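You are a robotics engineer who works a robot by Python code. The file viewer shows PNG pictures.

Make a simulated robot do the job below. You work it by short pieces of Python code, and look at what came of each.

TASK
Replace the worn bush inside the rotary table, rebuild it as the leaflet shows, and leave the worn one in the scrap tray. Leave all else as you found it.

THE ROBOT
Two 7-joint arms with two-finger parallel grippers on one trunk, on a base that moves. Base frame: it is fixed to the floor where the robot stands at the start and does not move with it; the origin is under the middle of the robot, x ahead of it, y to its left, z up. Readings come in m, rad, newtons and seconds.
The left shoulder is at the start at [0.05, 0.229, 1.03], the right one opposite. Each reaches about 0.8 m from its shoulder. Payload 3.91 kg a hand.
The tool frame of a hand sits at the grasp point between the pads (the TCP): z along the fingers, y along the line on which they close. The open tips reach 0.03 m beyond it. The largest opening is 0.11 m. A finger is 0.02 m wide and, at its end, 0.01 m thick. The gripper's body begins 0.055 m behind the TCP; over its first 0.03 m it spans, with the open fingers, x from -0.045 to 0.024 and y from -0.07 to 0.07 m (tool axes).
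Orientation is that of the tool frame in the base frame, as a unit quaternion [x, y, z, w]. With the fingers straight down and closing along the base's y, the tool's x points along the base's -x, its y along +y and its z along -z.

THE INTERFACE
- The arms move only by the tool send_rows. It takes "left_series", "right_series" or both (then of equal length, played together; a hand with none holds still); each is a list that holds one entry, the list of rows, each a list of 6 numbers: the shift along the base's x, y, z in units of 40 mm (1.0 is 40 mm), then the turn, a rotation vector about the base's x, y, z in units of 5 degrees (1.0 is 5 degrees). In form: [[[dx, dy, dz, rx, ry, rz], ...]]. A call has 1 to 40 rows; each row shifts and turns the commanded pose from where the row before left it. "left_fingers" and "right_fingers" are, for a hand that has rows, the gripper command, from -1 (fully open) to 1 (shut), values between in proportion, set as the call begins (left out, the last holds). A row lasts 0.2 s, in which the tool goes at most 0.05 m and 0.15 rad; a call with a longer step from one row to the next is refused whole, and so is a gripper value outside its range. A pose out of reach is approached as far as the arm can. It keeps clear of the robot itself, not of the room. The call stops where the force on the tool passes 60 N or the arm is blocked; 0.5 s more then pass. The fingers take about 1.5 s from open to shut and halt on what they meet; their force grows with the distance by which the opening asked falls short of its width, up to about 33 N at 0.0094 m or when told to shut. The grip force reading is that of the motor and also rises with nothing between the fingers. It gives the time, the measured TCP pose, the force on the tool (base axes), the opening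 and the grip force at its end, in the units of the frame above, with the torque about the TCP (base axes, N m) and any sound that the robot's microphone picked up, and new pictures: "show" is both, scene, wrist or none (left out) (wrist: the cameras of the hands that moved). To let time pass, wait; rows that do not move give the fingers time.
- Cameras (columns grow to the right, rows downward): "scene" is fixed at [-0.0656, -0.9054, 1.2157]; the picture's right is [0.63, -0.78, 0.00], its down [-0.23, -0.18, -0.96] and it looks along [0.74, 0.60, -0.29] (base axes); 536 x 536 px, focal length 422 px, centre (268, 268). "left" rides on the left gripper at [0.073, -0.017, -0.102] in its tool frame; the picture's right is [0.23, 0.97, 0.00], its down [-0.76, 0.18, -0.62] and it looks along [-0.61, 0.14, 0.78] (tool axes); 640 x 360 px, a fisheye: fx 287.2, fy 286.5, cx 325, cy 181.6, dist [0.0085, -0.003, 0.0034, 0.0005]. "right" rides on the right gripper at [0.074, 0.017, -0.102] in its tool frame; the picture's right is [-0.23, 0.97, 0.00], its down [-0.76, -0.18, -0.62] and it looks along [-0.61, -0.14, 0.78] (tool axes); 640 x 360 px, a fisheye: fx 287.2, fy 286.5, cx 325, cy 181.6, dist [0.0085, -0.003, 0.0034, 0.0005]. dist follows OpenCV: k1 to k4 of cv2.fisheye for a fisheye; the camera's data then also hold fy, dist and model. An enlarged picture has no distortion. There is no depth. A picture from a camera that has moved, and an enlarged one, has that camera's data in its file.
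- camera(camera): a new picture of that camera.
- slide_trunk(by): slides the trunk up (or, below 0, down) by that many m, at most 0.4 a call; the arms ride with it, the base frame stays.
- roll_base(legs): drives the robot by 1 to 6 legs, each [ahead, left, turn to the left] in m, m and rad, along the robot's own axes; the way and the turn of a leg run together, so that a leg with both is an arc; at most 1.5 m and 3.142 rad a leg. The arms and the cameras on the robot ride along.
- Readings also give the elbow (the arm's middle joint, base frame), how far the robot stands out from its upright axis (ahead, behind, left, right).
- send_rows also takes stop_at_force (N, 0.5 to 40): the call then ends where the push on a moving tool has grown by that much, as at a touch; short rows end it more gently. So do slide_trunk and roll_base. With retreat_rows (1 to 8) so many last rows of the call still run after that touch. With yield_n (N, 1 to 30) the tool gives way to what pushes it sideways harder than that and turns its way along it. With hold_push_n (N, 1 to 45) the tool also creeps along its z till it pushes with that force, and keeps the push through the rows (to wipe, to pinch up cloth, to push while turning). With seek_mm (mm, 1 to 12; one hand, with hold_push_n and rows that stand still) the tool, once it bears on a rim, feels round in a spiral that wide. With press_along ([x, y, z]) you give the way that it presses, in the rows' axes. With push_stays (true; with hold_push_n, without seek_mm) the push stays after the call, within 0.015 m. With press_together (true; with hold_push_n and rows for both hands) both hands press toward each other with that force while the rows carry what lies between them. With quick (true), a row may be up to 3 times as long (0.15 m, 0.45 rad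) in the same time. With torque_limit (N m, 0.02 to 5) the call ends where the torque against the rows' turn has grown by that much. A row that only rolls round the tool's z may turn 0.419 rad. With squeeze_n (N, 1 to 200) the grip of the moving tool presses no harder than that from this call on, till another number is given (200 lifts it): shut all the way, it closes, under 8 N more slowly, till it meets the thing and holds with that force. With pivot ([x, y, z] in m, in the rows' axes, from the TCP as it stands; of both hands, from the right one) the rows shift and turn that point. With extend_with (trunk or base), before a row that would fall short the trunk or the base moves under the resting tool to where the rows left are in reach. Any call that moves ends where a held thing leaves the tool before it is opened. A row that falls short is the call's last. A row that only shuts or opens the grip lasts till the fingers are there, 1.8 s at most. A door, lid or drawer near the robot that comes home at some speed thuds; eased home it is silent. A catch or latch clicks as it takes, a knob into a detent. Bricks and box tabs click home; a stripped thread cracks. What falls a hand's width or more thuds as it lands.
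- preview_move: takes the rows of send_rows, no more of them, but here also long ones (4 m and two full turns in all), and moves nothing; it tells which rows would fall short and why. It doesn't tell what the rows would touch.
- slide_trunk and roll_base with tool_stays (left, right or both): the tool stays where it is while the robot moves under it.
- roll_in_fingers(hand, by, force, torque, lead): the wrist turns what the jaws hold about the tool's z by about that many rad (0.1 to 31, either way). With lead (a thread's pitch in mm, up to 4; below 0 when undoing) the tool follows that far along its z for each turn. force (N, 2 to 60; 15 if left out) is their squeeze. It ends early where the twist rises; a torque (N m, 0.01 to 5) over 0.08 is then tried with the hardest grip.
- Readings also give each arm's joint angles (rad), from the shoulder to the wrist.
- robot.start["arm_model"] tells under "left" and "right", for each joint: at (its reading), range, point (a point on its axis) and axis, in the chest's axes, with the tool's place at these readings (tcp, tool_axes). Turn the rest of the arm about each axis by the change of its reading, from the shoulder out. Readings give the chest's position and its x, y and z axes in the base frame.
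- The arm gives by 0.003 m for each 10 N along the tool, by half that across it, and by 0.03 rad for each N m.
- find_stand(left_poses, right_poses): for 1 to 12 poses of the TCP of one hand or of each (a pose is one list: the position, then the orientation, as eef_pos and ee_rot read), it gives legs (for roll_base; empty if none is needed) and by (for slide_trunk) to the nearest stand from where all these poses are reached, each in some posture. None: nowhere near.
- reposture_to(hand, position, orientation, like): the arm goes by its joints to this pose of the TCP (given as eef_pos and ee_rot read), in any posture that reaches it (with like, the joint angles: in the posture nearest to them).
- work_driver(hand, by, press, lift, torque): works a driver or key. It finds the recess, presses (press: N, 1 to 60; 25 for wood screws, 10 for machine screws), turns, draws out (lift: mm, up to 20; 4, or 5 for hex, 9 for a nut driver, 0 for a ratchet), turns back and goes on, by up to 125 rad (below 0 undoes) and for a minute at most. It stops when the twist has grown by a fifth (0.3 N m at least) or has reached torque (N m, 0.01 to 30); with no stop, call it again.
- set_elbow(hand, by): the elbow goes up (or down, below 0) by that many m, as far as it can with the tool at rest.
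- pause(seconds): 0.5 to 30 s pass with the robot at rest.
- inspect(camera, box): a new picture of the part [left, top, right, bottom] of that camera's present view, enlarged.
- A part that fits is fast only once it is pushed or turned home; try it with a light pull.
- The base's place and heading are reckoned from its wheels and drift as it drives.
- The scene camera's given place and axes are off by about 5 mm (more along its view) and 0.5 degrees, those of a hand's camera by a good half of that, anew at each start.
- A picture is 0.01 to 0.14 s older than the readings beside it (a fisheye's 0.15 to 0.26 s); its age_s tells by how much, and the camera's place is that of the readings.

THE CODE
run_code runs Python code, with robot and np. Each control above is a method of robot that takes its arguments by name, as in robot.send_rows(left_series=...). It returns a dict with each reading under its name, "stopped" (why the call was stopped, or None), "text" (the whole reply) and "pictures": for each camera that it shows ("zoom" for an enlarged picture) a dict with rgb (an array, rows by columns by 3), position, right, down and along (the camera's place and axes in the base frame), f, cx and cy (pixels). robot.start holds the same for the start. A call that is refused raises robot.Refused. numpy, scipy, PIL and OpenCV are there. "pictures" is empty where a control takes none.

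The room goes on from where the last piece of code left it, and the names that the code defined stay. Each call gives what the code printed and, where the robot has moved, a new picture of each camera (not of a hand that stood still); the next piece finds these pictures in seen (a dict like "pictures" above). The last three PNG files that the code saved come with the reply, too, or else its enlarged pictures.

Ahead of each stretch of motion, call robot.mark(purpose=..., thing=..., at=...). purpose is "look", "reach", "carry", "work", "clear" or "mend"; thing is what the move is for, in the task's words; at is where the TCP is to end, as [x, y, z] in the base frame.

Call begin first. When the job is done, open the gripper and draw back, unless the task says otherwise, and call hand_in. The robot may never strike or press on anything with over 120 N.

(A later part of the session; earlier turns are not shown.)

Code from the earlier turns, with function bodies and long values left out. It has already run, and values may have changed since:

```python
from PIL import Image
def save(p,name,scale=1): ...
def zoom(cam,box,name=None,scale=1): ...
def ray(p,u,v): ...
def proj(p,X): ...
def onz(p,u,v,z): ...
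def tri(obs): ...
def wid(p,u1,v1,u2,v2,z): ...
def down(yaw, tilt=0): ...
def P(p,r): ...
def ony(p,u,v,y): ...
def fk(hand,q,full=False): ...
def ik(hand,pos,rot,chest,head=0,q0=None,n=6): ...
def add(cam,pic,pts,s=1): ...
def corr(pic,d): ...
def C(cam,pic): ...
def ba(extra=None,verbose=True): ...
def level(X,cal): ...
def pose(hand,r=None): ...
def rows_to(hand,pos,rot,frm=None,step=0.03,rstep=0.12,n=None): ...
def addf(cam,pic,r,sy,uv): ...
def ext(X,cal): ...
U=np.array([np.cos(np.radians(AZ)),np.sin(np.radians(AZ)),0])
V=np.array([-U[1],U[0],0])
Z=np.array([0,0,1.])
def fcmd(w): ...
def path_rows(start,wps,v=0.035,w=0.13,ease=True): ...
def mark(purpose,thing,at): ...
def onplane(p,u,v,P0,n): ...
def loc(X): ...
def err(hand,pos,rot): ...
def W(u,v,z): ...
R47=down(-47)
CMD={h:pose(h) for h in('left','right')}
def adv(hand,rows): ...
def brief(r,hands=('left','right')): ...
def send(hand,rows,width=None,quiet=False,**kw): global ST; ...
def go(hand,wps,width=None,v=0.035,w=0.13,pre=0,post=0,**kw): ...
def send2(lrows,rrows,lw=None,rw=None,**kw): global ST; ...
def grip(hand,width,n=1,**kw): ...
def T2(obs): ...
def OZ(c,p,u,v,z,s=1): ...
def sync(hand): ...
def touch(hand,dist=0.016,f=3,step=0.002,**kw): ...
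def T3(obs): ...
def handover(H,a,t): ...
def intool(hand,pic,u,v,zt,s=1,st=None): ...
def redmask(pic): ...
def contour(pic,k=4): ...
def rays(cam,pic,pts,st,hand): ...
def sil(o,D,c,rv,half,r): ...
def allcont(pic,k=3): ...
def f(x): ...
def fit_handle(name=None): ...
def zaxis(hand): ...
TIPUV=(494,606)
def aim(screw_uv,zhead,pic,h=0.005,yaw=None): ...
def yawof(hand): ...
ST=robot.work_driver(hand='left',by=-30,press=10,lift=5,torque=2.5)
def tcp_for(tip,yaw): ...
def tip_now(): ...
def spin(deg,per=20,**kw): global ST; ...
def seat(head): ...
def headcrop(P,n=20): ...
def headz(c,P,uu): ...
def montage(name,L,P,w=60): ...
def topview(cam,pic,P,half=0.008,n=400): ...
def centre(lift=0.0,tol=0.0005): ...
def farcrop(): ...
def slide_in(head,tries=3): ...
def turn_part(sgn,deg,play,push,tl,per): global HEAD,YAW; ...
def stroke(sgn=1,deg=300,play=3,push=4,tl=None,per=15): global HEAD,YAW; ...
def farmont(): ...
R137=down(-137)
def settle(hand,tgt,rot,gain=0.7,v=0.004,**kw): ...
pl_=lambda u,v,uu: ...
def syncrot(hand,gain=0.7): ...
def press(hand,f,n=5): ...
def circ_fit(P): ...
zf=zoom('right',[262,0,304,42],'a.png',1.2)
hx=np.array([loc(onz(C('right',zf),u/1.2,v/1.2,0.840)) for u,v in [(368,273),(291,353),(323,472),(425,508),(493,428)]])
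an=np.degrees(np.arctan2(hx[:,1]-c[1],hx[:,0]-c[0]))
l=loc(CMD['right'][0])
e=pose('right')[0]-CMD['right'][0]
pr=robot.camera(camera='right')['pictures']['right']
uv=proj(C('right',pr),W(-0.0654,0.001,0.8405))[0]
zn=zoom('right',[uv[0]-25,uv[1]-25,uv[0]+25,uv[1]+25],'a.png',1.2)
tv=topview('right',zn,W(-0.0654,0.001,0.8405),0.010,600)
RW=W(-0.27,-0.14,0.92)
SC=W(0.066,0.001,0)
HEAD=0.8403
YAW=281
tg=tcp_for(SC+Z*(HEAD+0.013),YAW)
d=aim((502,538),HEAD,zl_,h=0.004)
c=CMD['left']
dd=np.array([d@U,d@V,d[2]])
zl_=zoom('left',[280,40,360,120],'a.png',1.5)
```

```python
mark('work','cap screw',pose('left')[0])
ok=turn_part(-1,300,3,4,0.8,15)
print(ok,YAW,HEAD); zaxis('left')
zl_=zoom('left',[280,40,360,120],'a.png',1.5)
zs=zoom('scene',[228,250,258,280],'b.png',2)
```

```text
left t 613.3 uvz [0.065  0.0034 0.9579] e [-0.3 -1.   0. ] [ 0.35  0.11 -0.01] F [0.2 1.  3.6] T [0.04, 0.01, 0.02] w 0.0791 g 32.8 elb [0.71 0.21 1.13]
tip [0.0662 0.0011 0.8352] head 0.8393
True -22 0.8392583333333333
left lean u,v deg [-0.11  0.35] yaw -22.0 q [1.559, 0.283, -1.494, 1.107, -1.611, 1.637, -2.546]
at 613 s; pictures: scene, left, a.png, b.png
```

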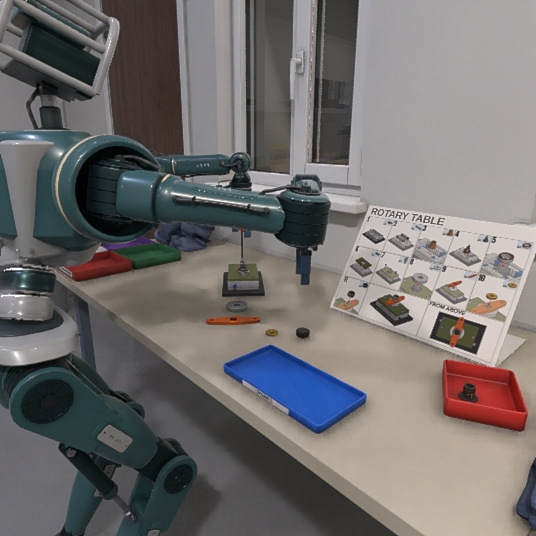

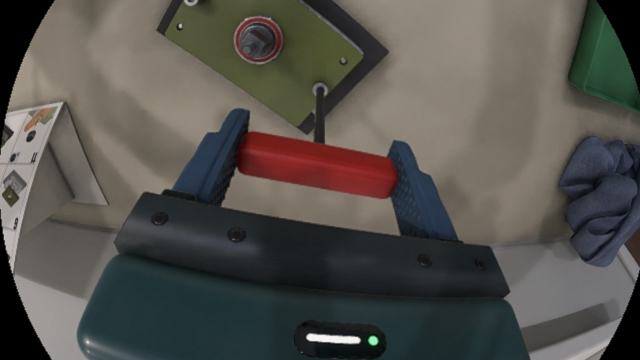

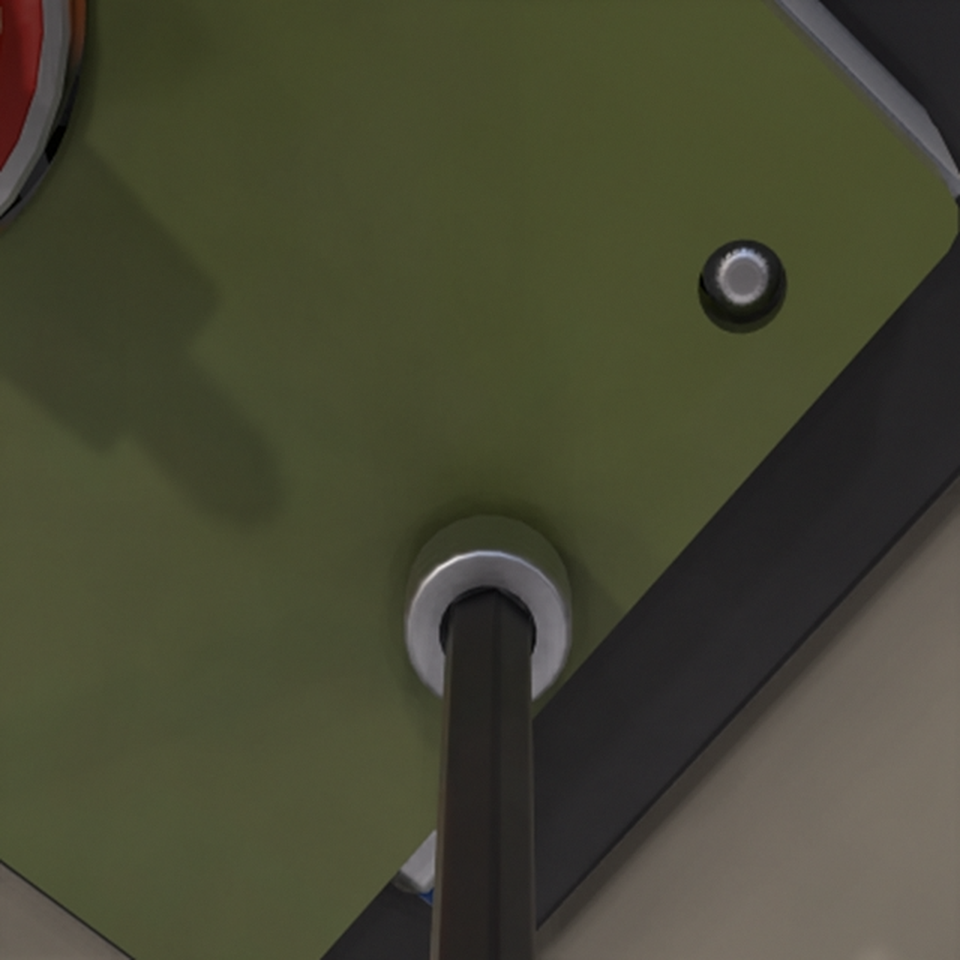

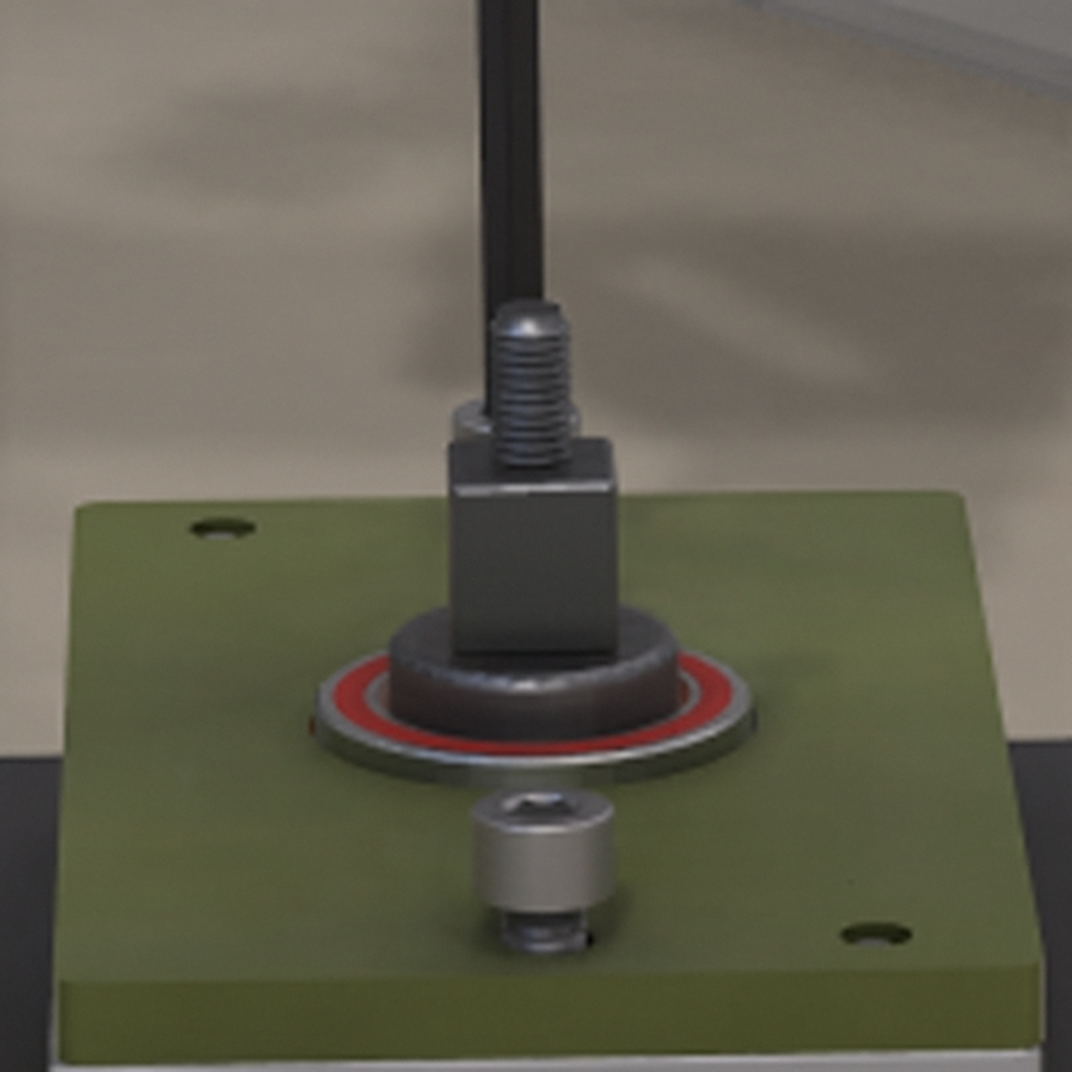

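```python
for k in range(3):
    ok=stroke(-1,300,3,4,0.8,15)
    print('--',k,ok,YAW,round(HEAD,4))
    if not ok: break
zaxis('left')
zl_=zoom('left',[280,40,360,120],'a.png',1.5)
zs=zoom('scene',[228,250,258,280],'b.png',2)
```

```text
left t 618.4 uvz [0.0674 0.0029 0.9636] e [-0.4 -1.  -1.9] [ 0.36 -0.07  0.12] F [ 0.1 -0.2 -1. ] T [-0.03, -0.01, -0.01] w 0.0791 g 32.3 elb [0.71 0.2  1.12]
left t 620.0 uvz [0.0692 0.0035 0.9581] e [ 1.4 -0.4  0. ] [ 0.5  -0.28 -0.29] F [-0.2 -0.1  0.8] T [0.06, -0.03, -0.01] w 0.0791 g 33.2 elb [0.71 0.2  1.12]
  >> ["stopped in row 6 (left hand): the force on the tool changed by as much as was asked; the commanded pose now lies on the row's line, as far along as the tool got"]
depth mm 3.9
left t 625.1 uvz [0.0649 0.0026 0.957 ] e [ 0.4 -1.5  0. ] [ 0.48 -0.08 -0.26] F [ 1.1 -0.3  1.9] T [0.11, -0.1, 0.03] w 0.0791 g 32.9 elb [0.72 0.21 1.13]
tip [0.0665 0.0006 0.8343] head 0.8382
-- 0 True -22 0.8382
left t 629.9 uvz [0.0678 0.0036 0.9627] e [ 0.  -0.2 -1.7] [ 0.61 -0.27  0.03] F [0.1 0.3 0.9] T [0.0, 0.0, -0.01] w 0.0791 g 32.1 elb [0.71 0.2  1.12]
left t 631.6 uvz [0.0692 0.0029 0.9546] e [ 1.4 -1.   0. ] [ 0.61 -0.27 -0.13] F [-0.1 -0.4  0.2] T [0.05, -0.02, 0.03] w 0.0791 g 33.4 elb [0.71 0.2  1.12]
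  >> ["stopped in row 6 (left hand): the force on the tool changed by as much as was asked; the commanded pose now lies on the row's line, as far along as the tool got"]
depth mm 6.3
left t 636.6 uvz [0.0647 0.0029 0.9557] e [ 0.1 -1.2  0. ] [ 0.53  0.24 -0.01] F [ 1.5 -0.7  2.8] T [0.16, -0.11, -0.01] w 0.0791 g 32.8 elb [0.72 0.21 1.13]
tip [0.0656 0.001  0.833 ] head 0.8372
-- 1 True -22 0.8372
left t 641.6 uvz [0.0685 0.0027 0.9626] e [ 0.7 -1.1 -0.8] [0.54 0.3  0.12] F [-0.4  0.1 -0.3] T [0.01, 0.01, -0.02] w 0.0791 g 32.1 elb [0.71 0.2  1.13]
left t 643.3 uvz [0.0682 0.0034 0.9557] e [ 0.4 -0.5  0. ] [ 0.47 -0.05  0.03] F [1.1 0.2 0.9] T [0.12, -0.02, -0.02] w 0.0791 g 32.8 elb [0.71 0.21 1.12]
  >> ["stopped in row 6 (left hand): the force on the tool changed by as much as was asked; the commanded pose now lies on the row's line, as far along as the tool got"]
depth mm 4.2
left t 648.3 uvz [0.0656 0.002  0.9545] e [ 1.  -2.1  0. ] [0.53 0.24 0.1 ] F [3.  2.7 2.9] T [0.34, 0.07, 0.02] w 0.0791 g 32.8 elb [0.71 0.21 1.13]
tip [0.0665 0.0001 0.8318] head 0.8361
-- 2 True -22 0.8361
left lean u,v deg [-0.24  0.53] yaw -21.9 q [1.562, 0.279, -1.511, 1.098, -1.599, 1.627, -2.55]
at 648 s; pictures: scene, left, a.png, b.png
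```

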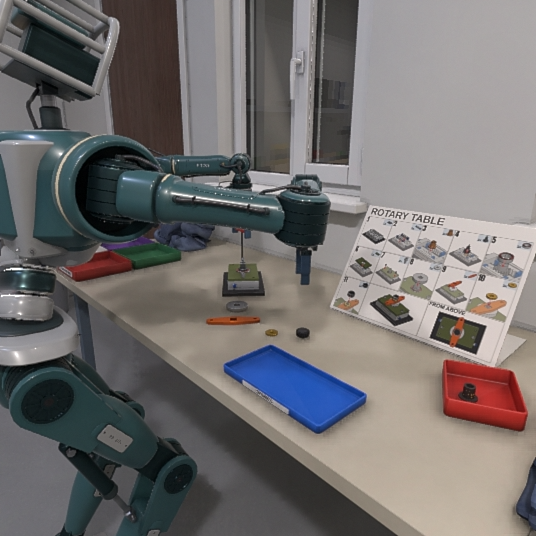

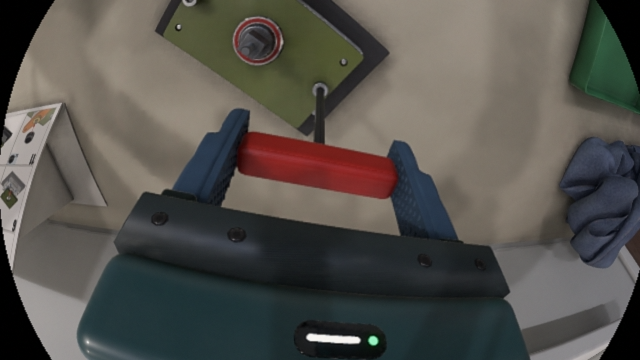

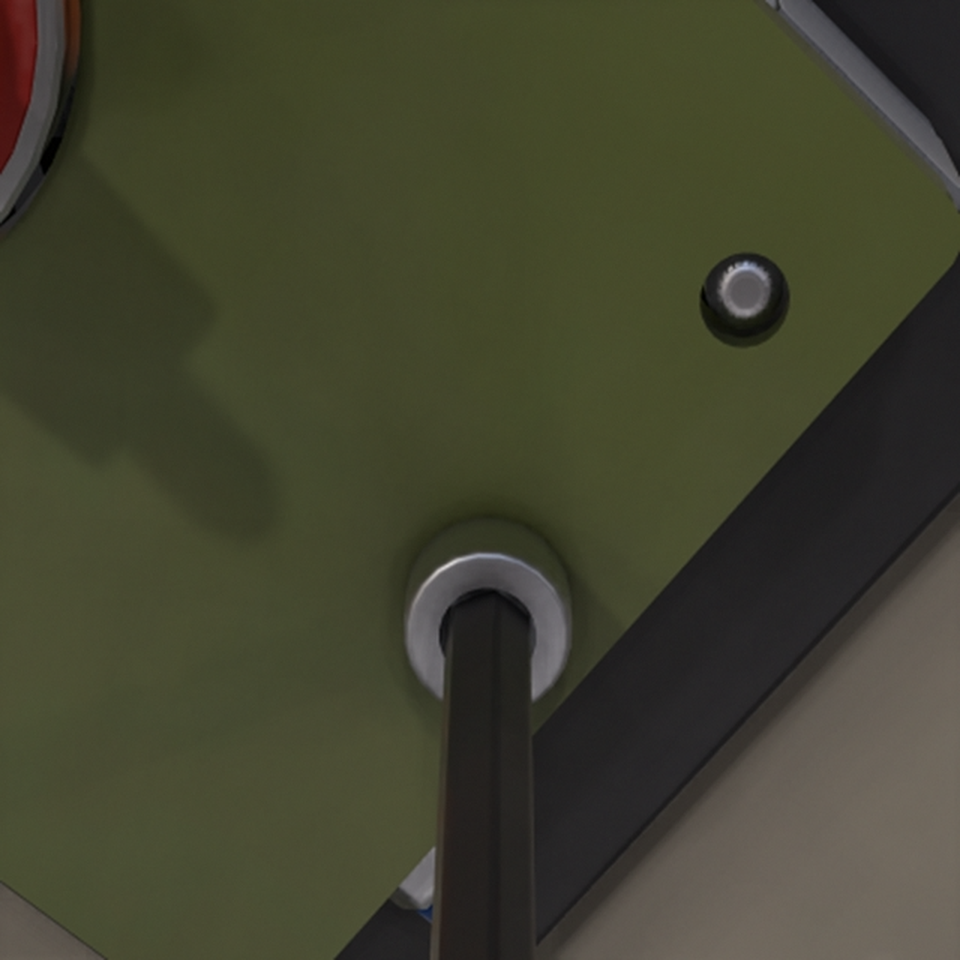

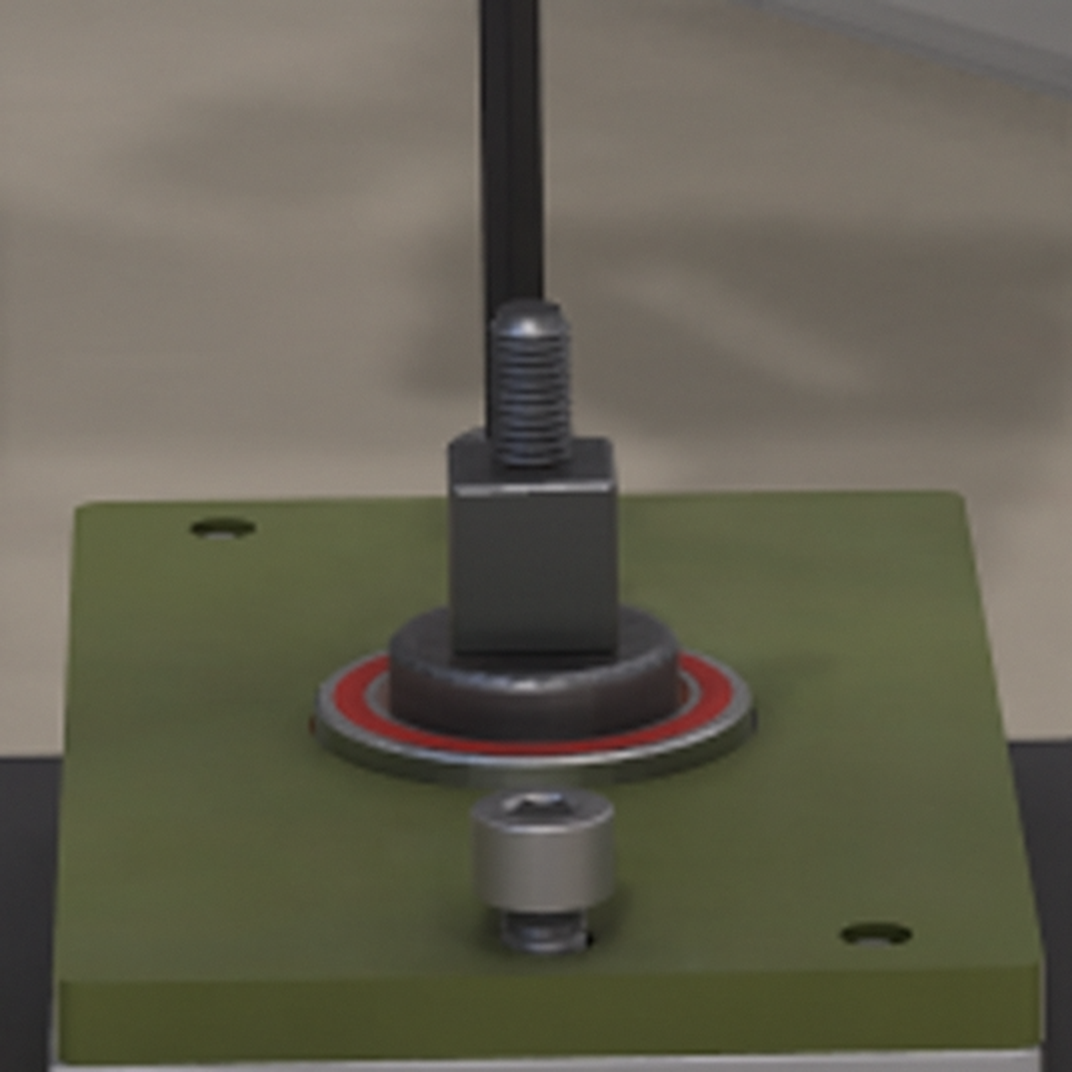

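```python
def reset_key(deg=300,play=3):
    global YAW
    YAW+=play
    go('left',[(tcp_for(SC+Z*(HEAD+0.0035),YAW),down(YAW))],v=0.005,quiet=True)
    spin(deg); YAW+=deg
    dep=seat(HEAD)
    if dep<0.0025: dep=slide_in(HEAD)
    return dep
dep=reset_key()
if dep>=0.0025:
    ok=turn_part(-1,150,3,4,0.5,12)
    if ok: ok=turn_part(-1,150,0,4,0.6,4)
    print(ok,YAW,yawof('left'),loc(tip_now()))
zaxis('left')
zl_=zoom('left',[280,40,360,120],'a.png',1.5)
zs=zoom('scene',[213,240,273,300],'b.png',2)
```

```text
left t 653.2 uvz [0.0672 0.0023 0.961 ] e [-0.6 -1.6 -1.3] [ 0.48 -0.17  0.03] F [ 0.9 -0.  -0.5] T [0.05, 0.02, 0.0] w 0.0791 g 32.5 elb [0.72 0.2  1.12]
left t 654.9 uvz [0.0679 0.0039 0.9552] e [ 0.1 -0.   0. ] [ 0.63 -0.38 -0.13] F [-0.3  0.4  0.4] T [0.11, -0.03, 0.02] w 0.0791 g 32.2 elb [0.71 0.2  1.12]
  >> ["stopped in row 6 (left hand): the force on the tool changed by as much as was asked; the commanded pose now lies on the row's line, as far along as the tool got"]
depth mm 3.7
left t 658.3 uvz [ 0.0666 -0.0033  0.9538] e [ 0.9 -0.9  0. ] [-0.28 -0.23 -0.05] F [1.5 2.5 1.6] T [0.26, -0.02, 0.05] w 0.0791 g 32.9 elb [0.71 0.2  1.13]
tip [ 0.0674 -0.0005  0.8311] head 0.8356
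left t 667.0 uvz [0.0626 0.0032 0.955 ] e [0. 0. 0.] [0. 0. 0.] F [ 0.1  0.4 -0.2] T [0.06, -0.04, 0.06] w 0.0791 g 32.1 elb [0.72 0.2  1.13]
  >> ['stopped in row 33 (left hand): the torque grew by the amount asked; the commanded pose is now the measured one']
False 128 5.273021785973953 [0.064  0.0022 0.8323]
left lean u,v deg [-0.61  0.52] yaw 5.3 q [1.56, 0.278, -1.508, 1.093, -1.597, 1.625, -2.075]
at 667 s; pictures: scene, left, a.png, b.png
```

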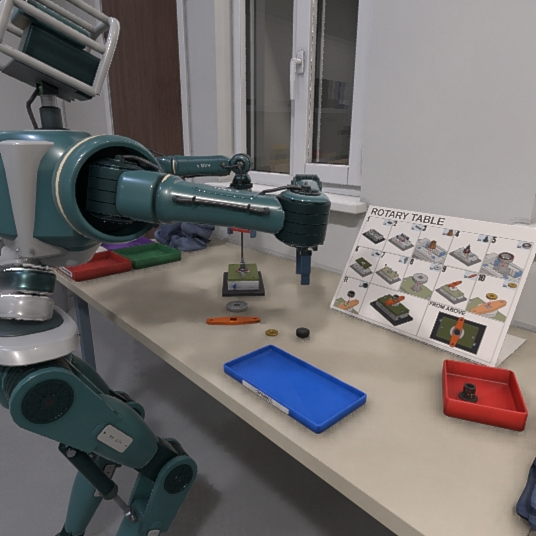

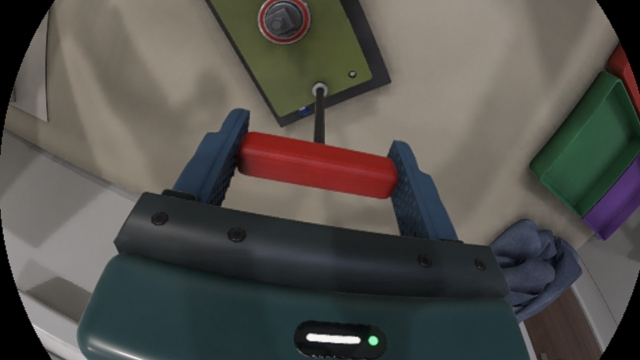

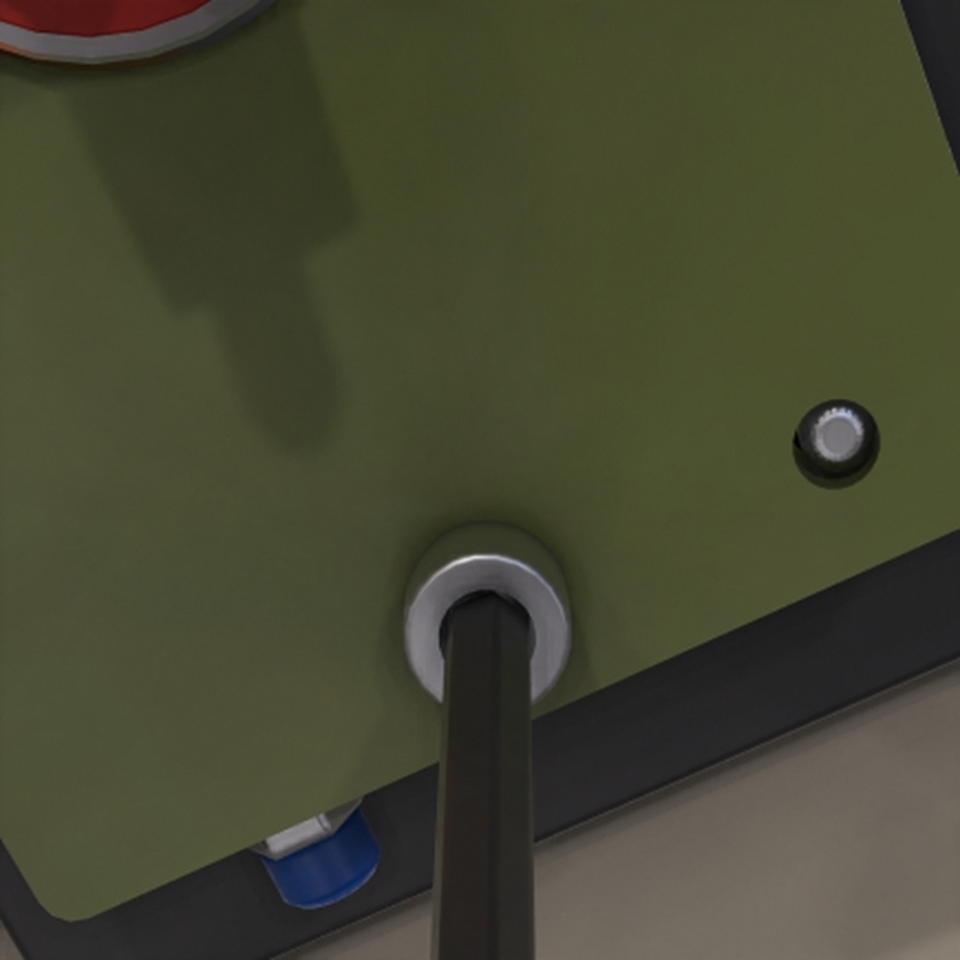

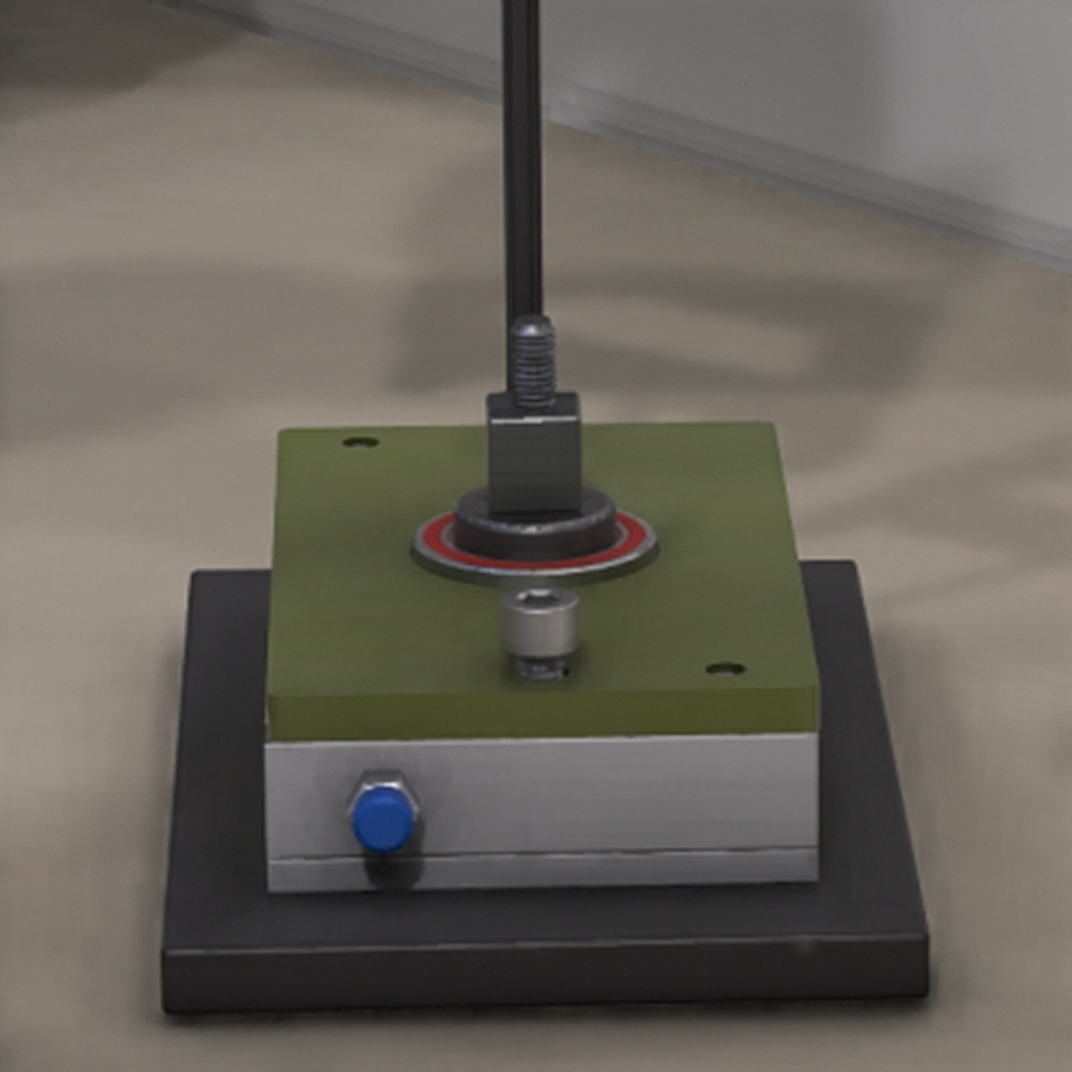

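```python
y0=yawof('left')
spin(-10,per=1.5,hold_push_n=4,torque_limit=1.2)
print(y0,yawof('left'),loc(tip_now()))
print(ST['text'][-600:])
zl_=zoom('left',[280,40,360,120],'a.png',1.5)
zs=zoom('scene',[213,240,273,300],'b.png',2)
```

```text
left t 669.5 uvz [0.0652 0.0031 0.9527] e [ 2.4 -0.3  0. ] [0.04 0.12 1.52] F [0.1 0.6 3.9] T [-0.05, 0.23, 0.78] w 0.0791 g 33.1 elb [0.71 0.2  1.13]
5.273021785973953 -3.207930581867824 [0.0662 0.002  0.83  ]

right_ee_rot: [0.398, 0.917, 0.002, -0.003]
right_contact_force: [-0.5, 0.4, -0.5]
right_torque: [-0.02, 0.03, 0.02]
right_width: 0.0715
right_gripper_force: 0.1
right_joint angles: [1.377, 0.906, -1.381, 1.71, -1.676, 1.623, -1.689]
right_elbow: [0.4993, -0.5273, 1.0974]
left joints allow a turn about the tool's z of: [0.698, -5.236]
trunk travel left (down, up): [-0.352, 0.151]
robot x, y, heading: [0.3128, -0.0327, -0.157]
stands out: [0.623, 0.295, 0.359, 0.528]
chest position: [0.3178, -0.0322, 1.1342]
chest axes: [[0.9877, -0.1561, 0.0005], [0.1561, 0.9877, 0.0001], [-0.0005, 0.0, 1.0]]
at 669 s; pictures: scene, left, a.png, b.png
```

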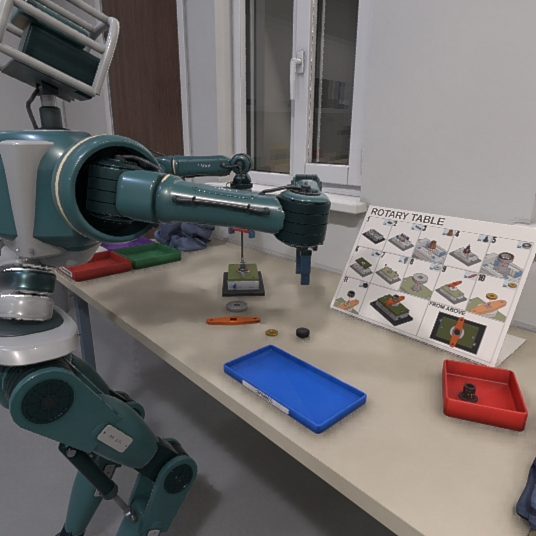

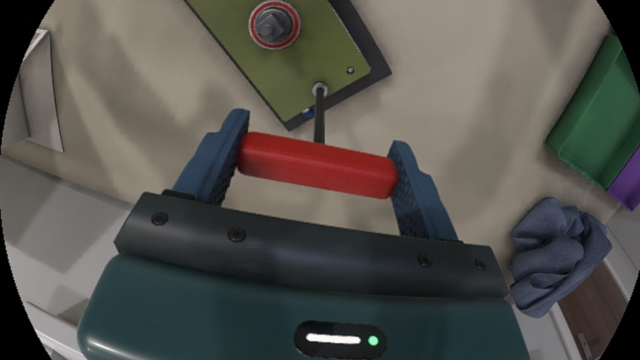

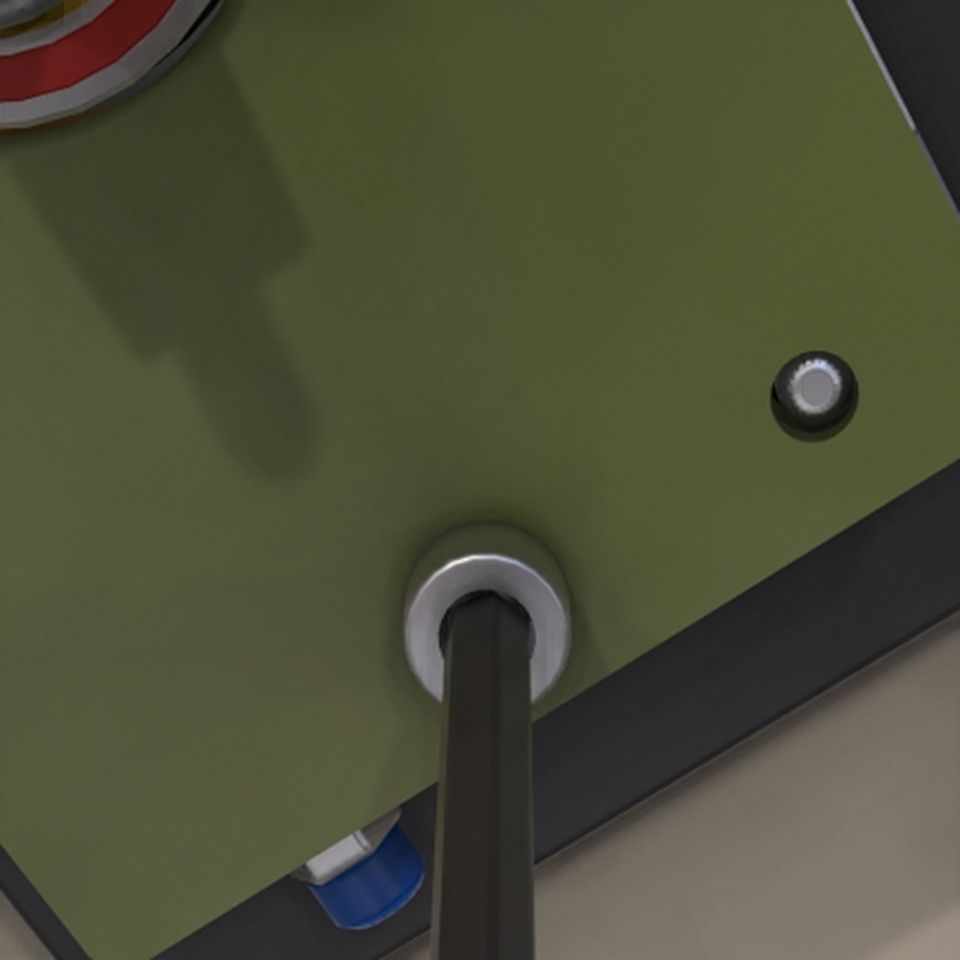

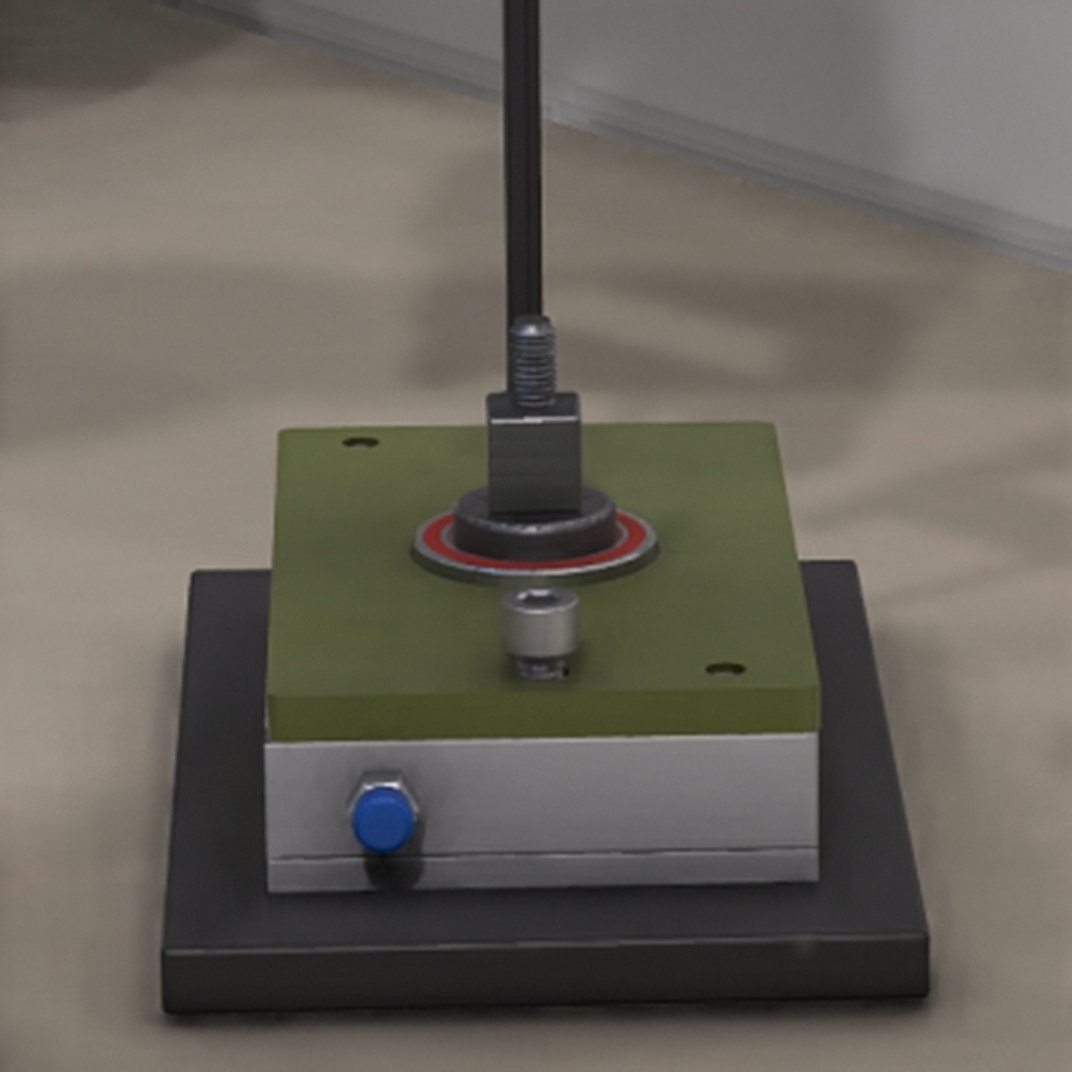

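```python
y0=yawof('left')
spin(-12,per=1.5,hold_push_n=4,torque_limit=0.6)
print(y0,yawof('left'),loc(tip_now()))
zl_=zoom('left',[280,40,360,120],'a.png',1.5)
```

```text
left t 671.8 uvz [0.0656 0.0034 0.9527] e [ 2.6 -0.3  0. ] [0.08 0.1  2.02] F [-0.3 -0.2  2. ] T [0.28, 0.07, 0.99] w 0.0791 g 32.7 elb [0.71 0.2  1.13]
-3.207930581867824 -14.704788265349848 [0.0664 0.0021 0.83  ]
at 672 s; pictures: scene, left, a.png
```

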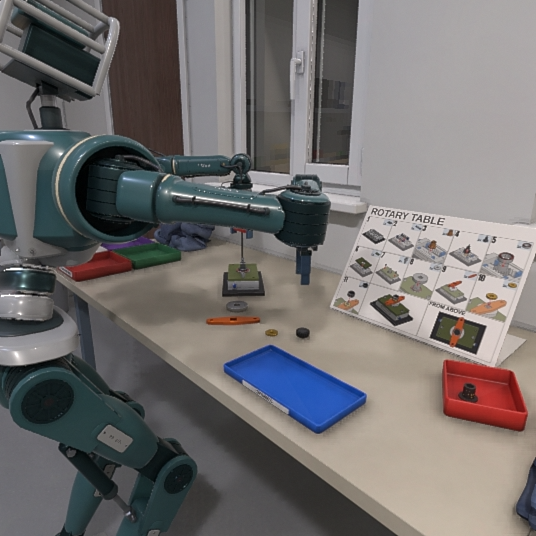

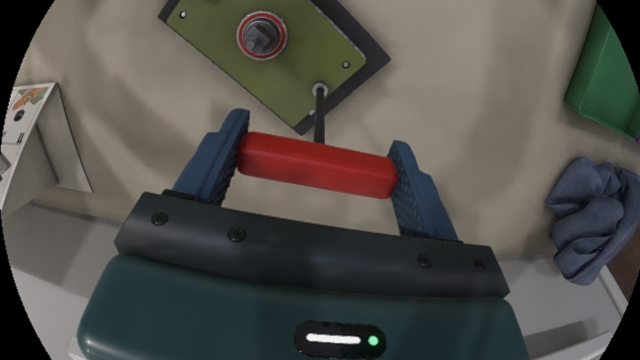

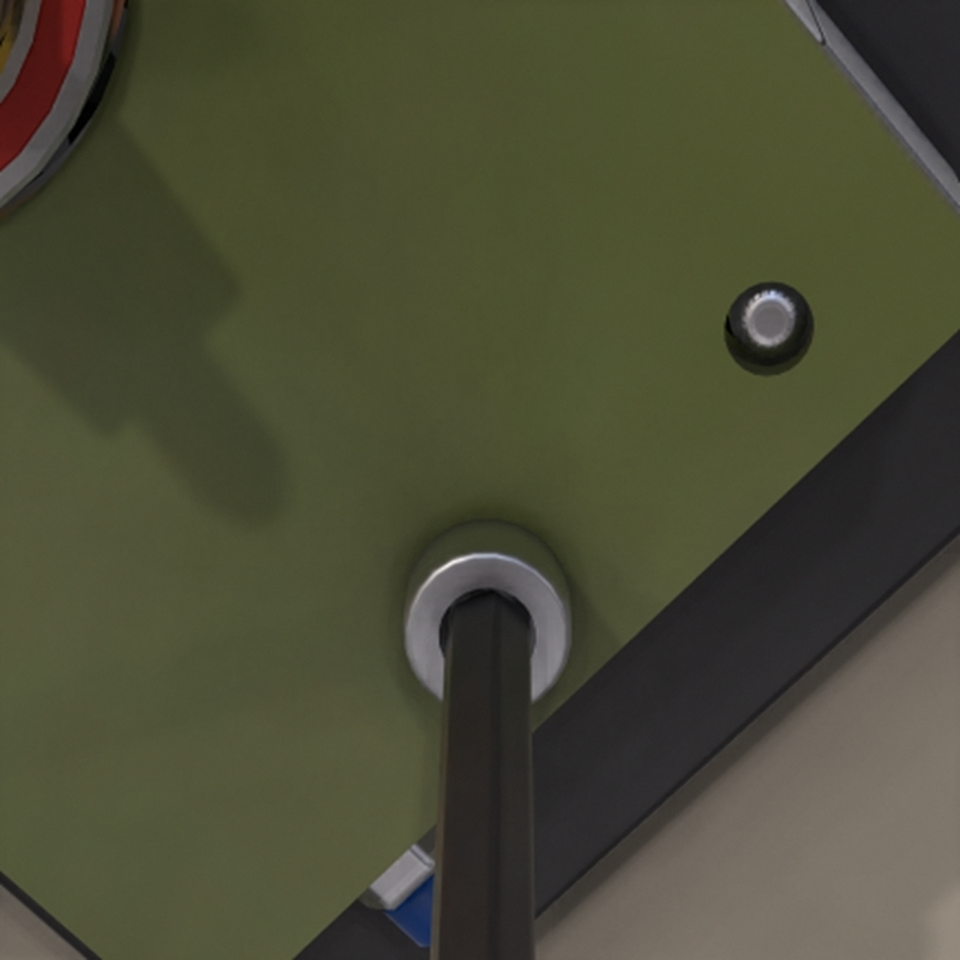

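```python
y0=yawof('left')
spin(-21,per=3,hold_push_n=4,torque_limit=0.7)
print(y0,yawof('left'),loc(tip_now()))
zl_=zoom('left',[280,40,360,120],'a.png',1.5)
zs=zoom('scene',[213,240,273,300],'b.png',2)
```

```text
left t 674.2 uvz [0.0665 0.0024 0.953 ] e [ 2.9 -1.5  0. ] [-0.23  0.06  2.81] F [1.1 0.1 3. ] T [-0.14, 0.11, 1.4] w 0.0791 g 32.8 elb [0.71 0.2  1.13]
-14.704788265349848 -34.913433416454176 [0.0668 0.0003 0.8303]
at 674 s; pictures: scene, left, a.png, b.png
```

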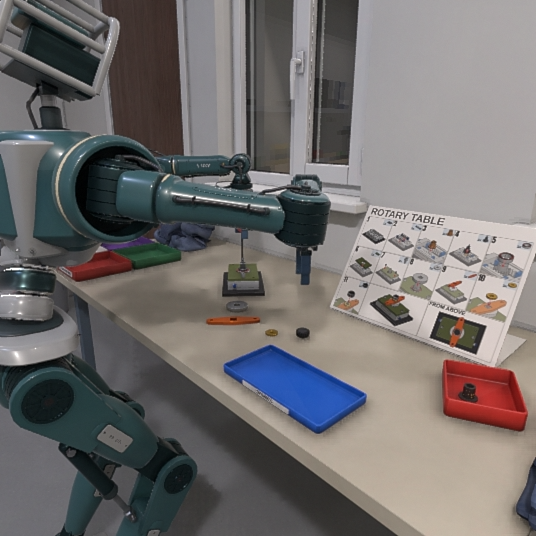

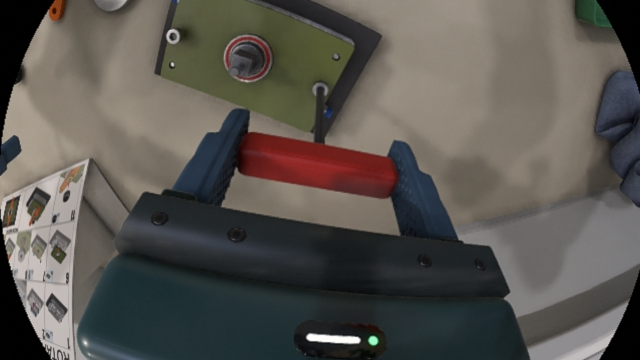

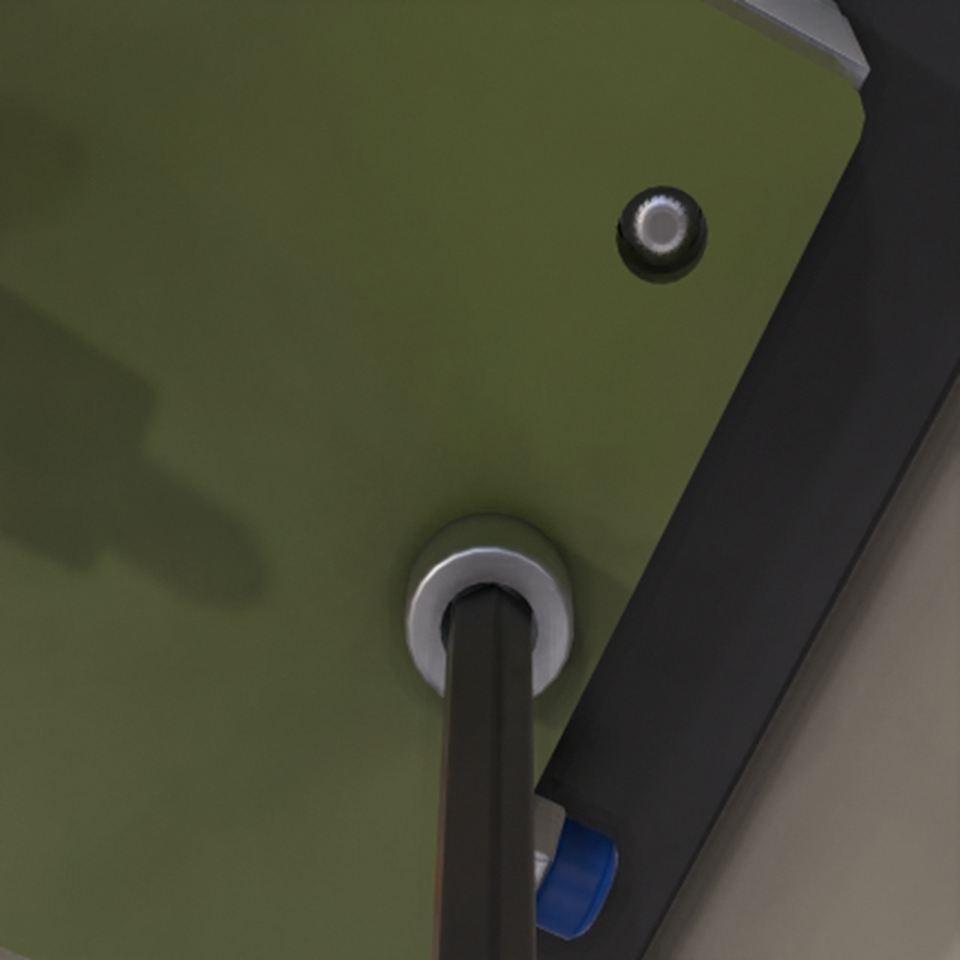

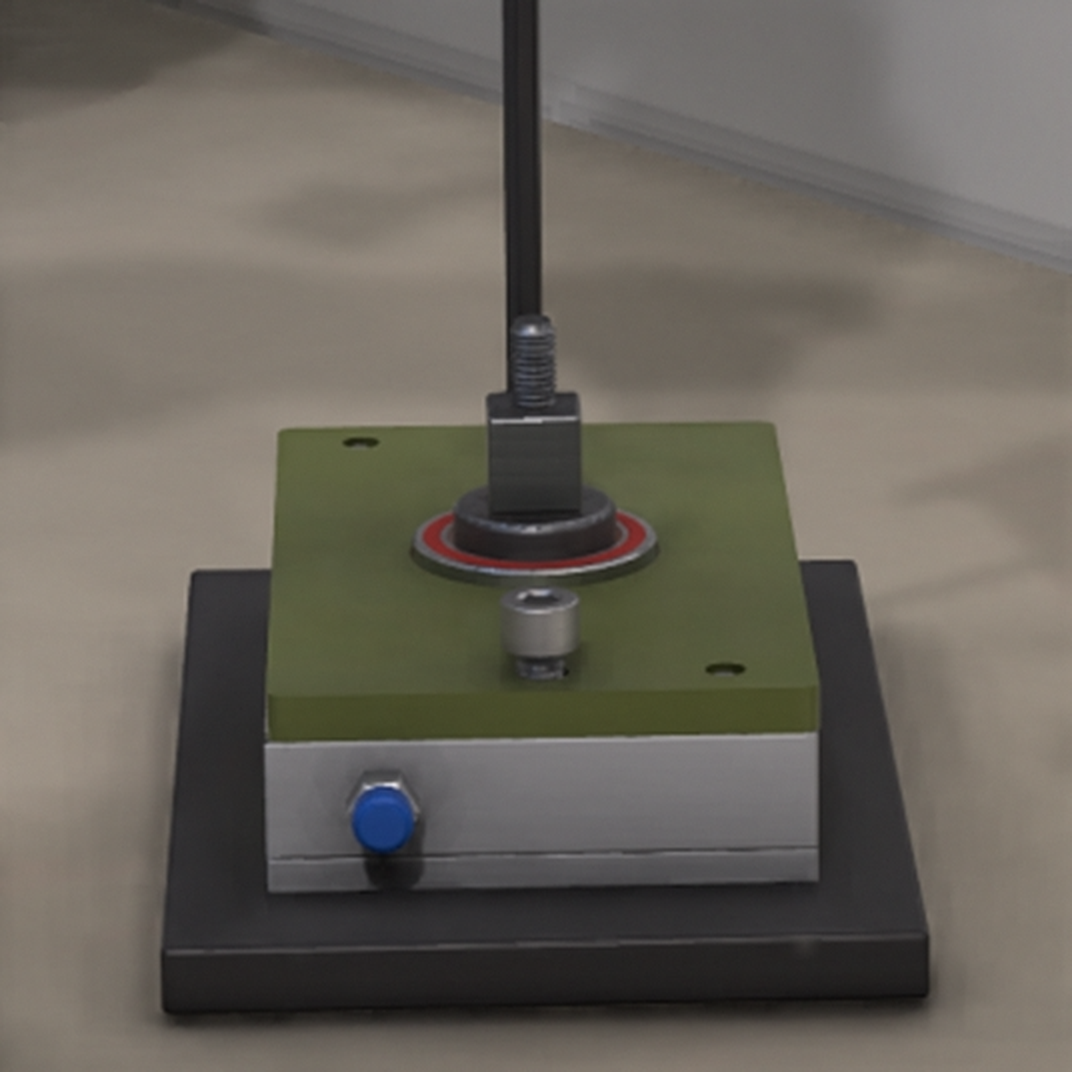

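```python
c=CMD['left']; tp=tip_now(); YAW=-31
mark('clear','cap screw',c[0]+Z*0.02)
go('left',[(c[0]+Z*0.001,down(YAW)),(c[0]+Z*0.018,down(YAW))],v=0.006,w=0.06)
e=pose('left')[0]-CMD['left'][0]; CMD['left']=(CMD['left'][0]+0.7*e,CMD['left'][1])
SC=W(-0.0648,0.001,0); HEAD=0.8410; YAW=250
tg=tcp_for(SC+Z*(HEAD+0.013),YAW)
mark('carry','hex key',tg)
wp=[(0.060,0.870,15),(0.040,0.890,60),(0.0,0.895,110),(-0.040,0.890,160),(-0.060,0.872,205),(-0.0648,HEAD+0.013,250)]
wps=[(tcp_for(W(u,0.001,zz),y),down(y)) for u,zz,y in wp]
print(len(path_rows(CMD['left'],wps,0.03,0.135)))
go('left',wps,v=0.03,w=0.135)
zaxis('left'); print(loc(tip_now()))
zl_=zoom('left',[280,40,360,120],'a.png',1.5)
zs=zoom('scene',[228,250,258,280],'b.png',2)
```

```text
left t 676.0 uvz [0.0657 0.0022 0.97  ] e [ 2.  -1.6 -1. ] [0.   0.   0.26] F [-0.2 -0.9 -0.4] T [-0.02, -0.04, 0.02] w 0.0791 g 32.9 elb [0.72 0.21 1.14]
39
left t 684.2 uvz [-0.0607  0.003   0.9765] e [ 1.1  0.4 -0.2] [-0.03 -0.23  0.21] F [ 0.3  0.3 -0.3] T [0.01, 0.0, 0.0] w 0.0791 g 33.3 elb [0.72 0.16 1.15]
left lean u,v deg [ 0.23 -0.03] yaw -109.8 q [1.618, 0.159, -1.527, 1.33, -1.541, 1.632, 2.553]
[-0.0632  0.0014  0.8538]
at 684 s; pictures: scene, left, a.png, b.png
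```

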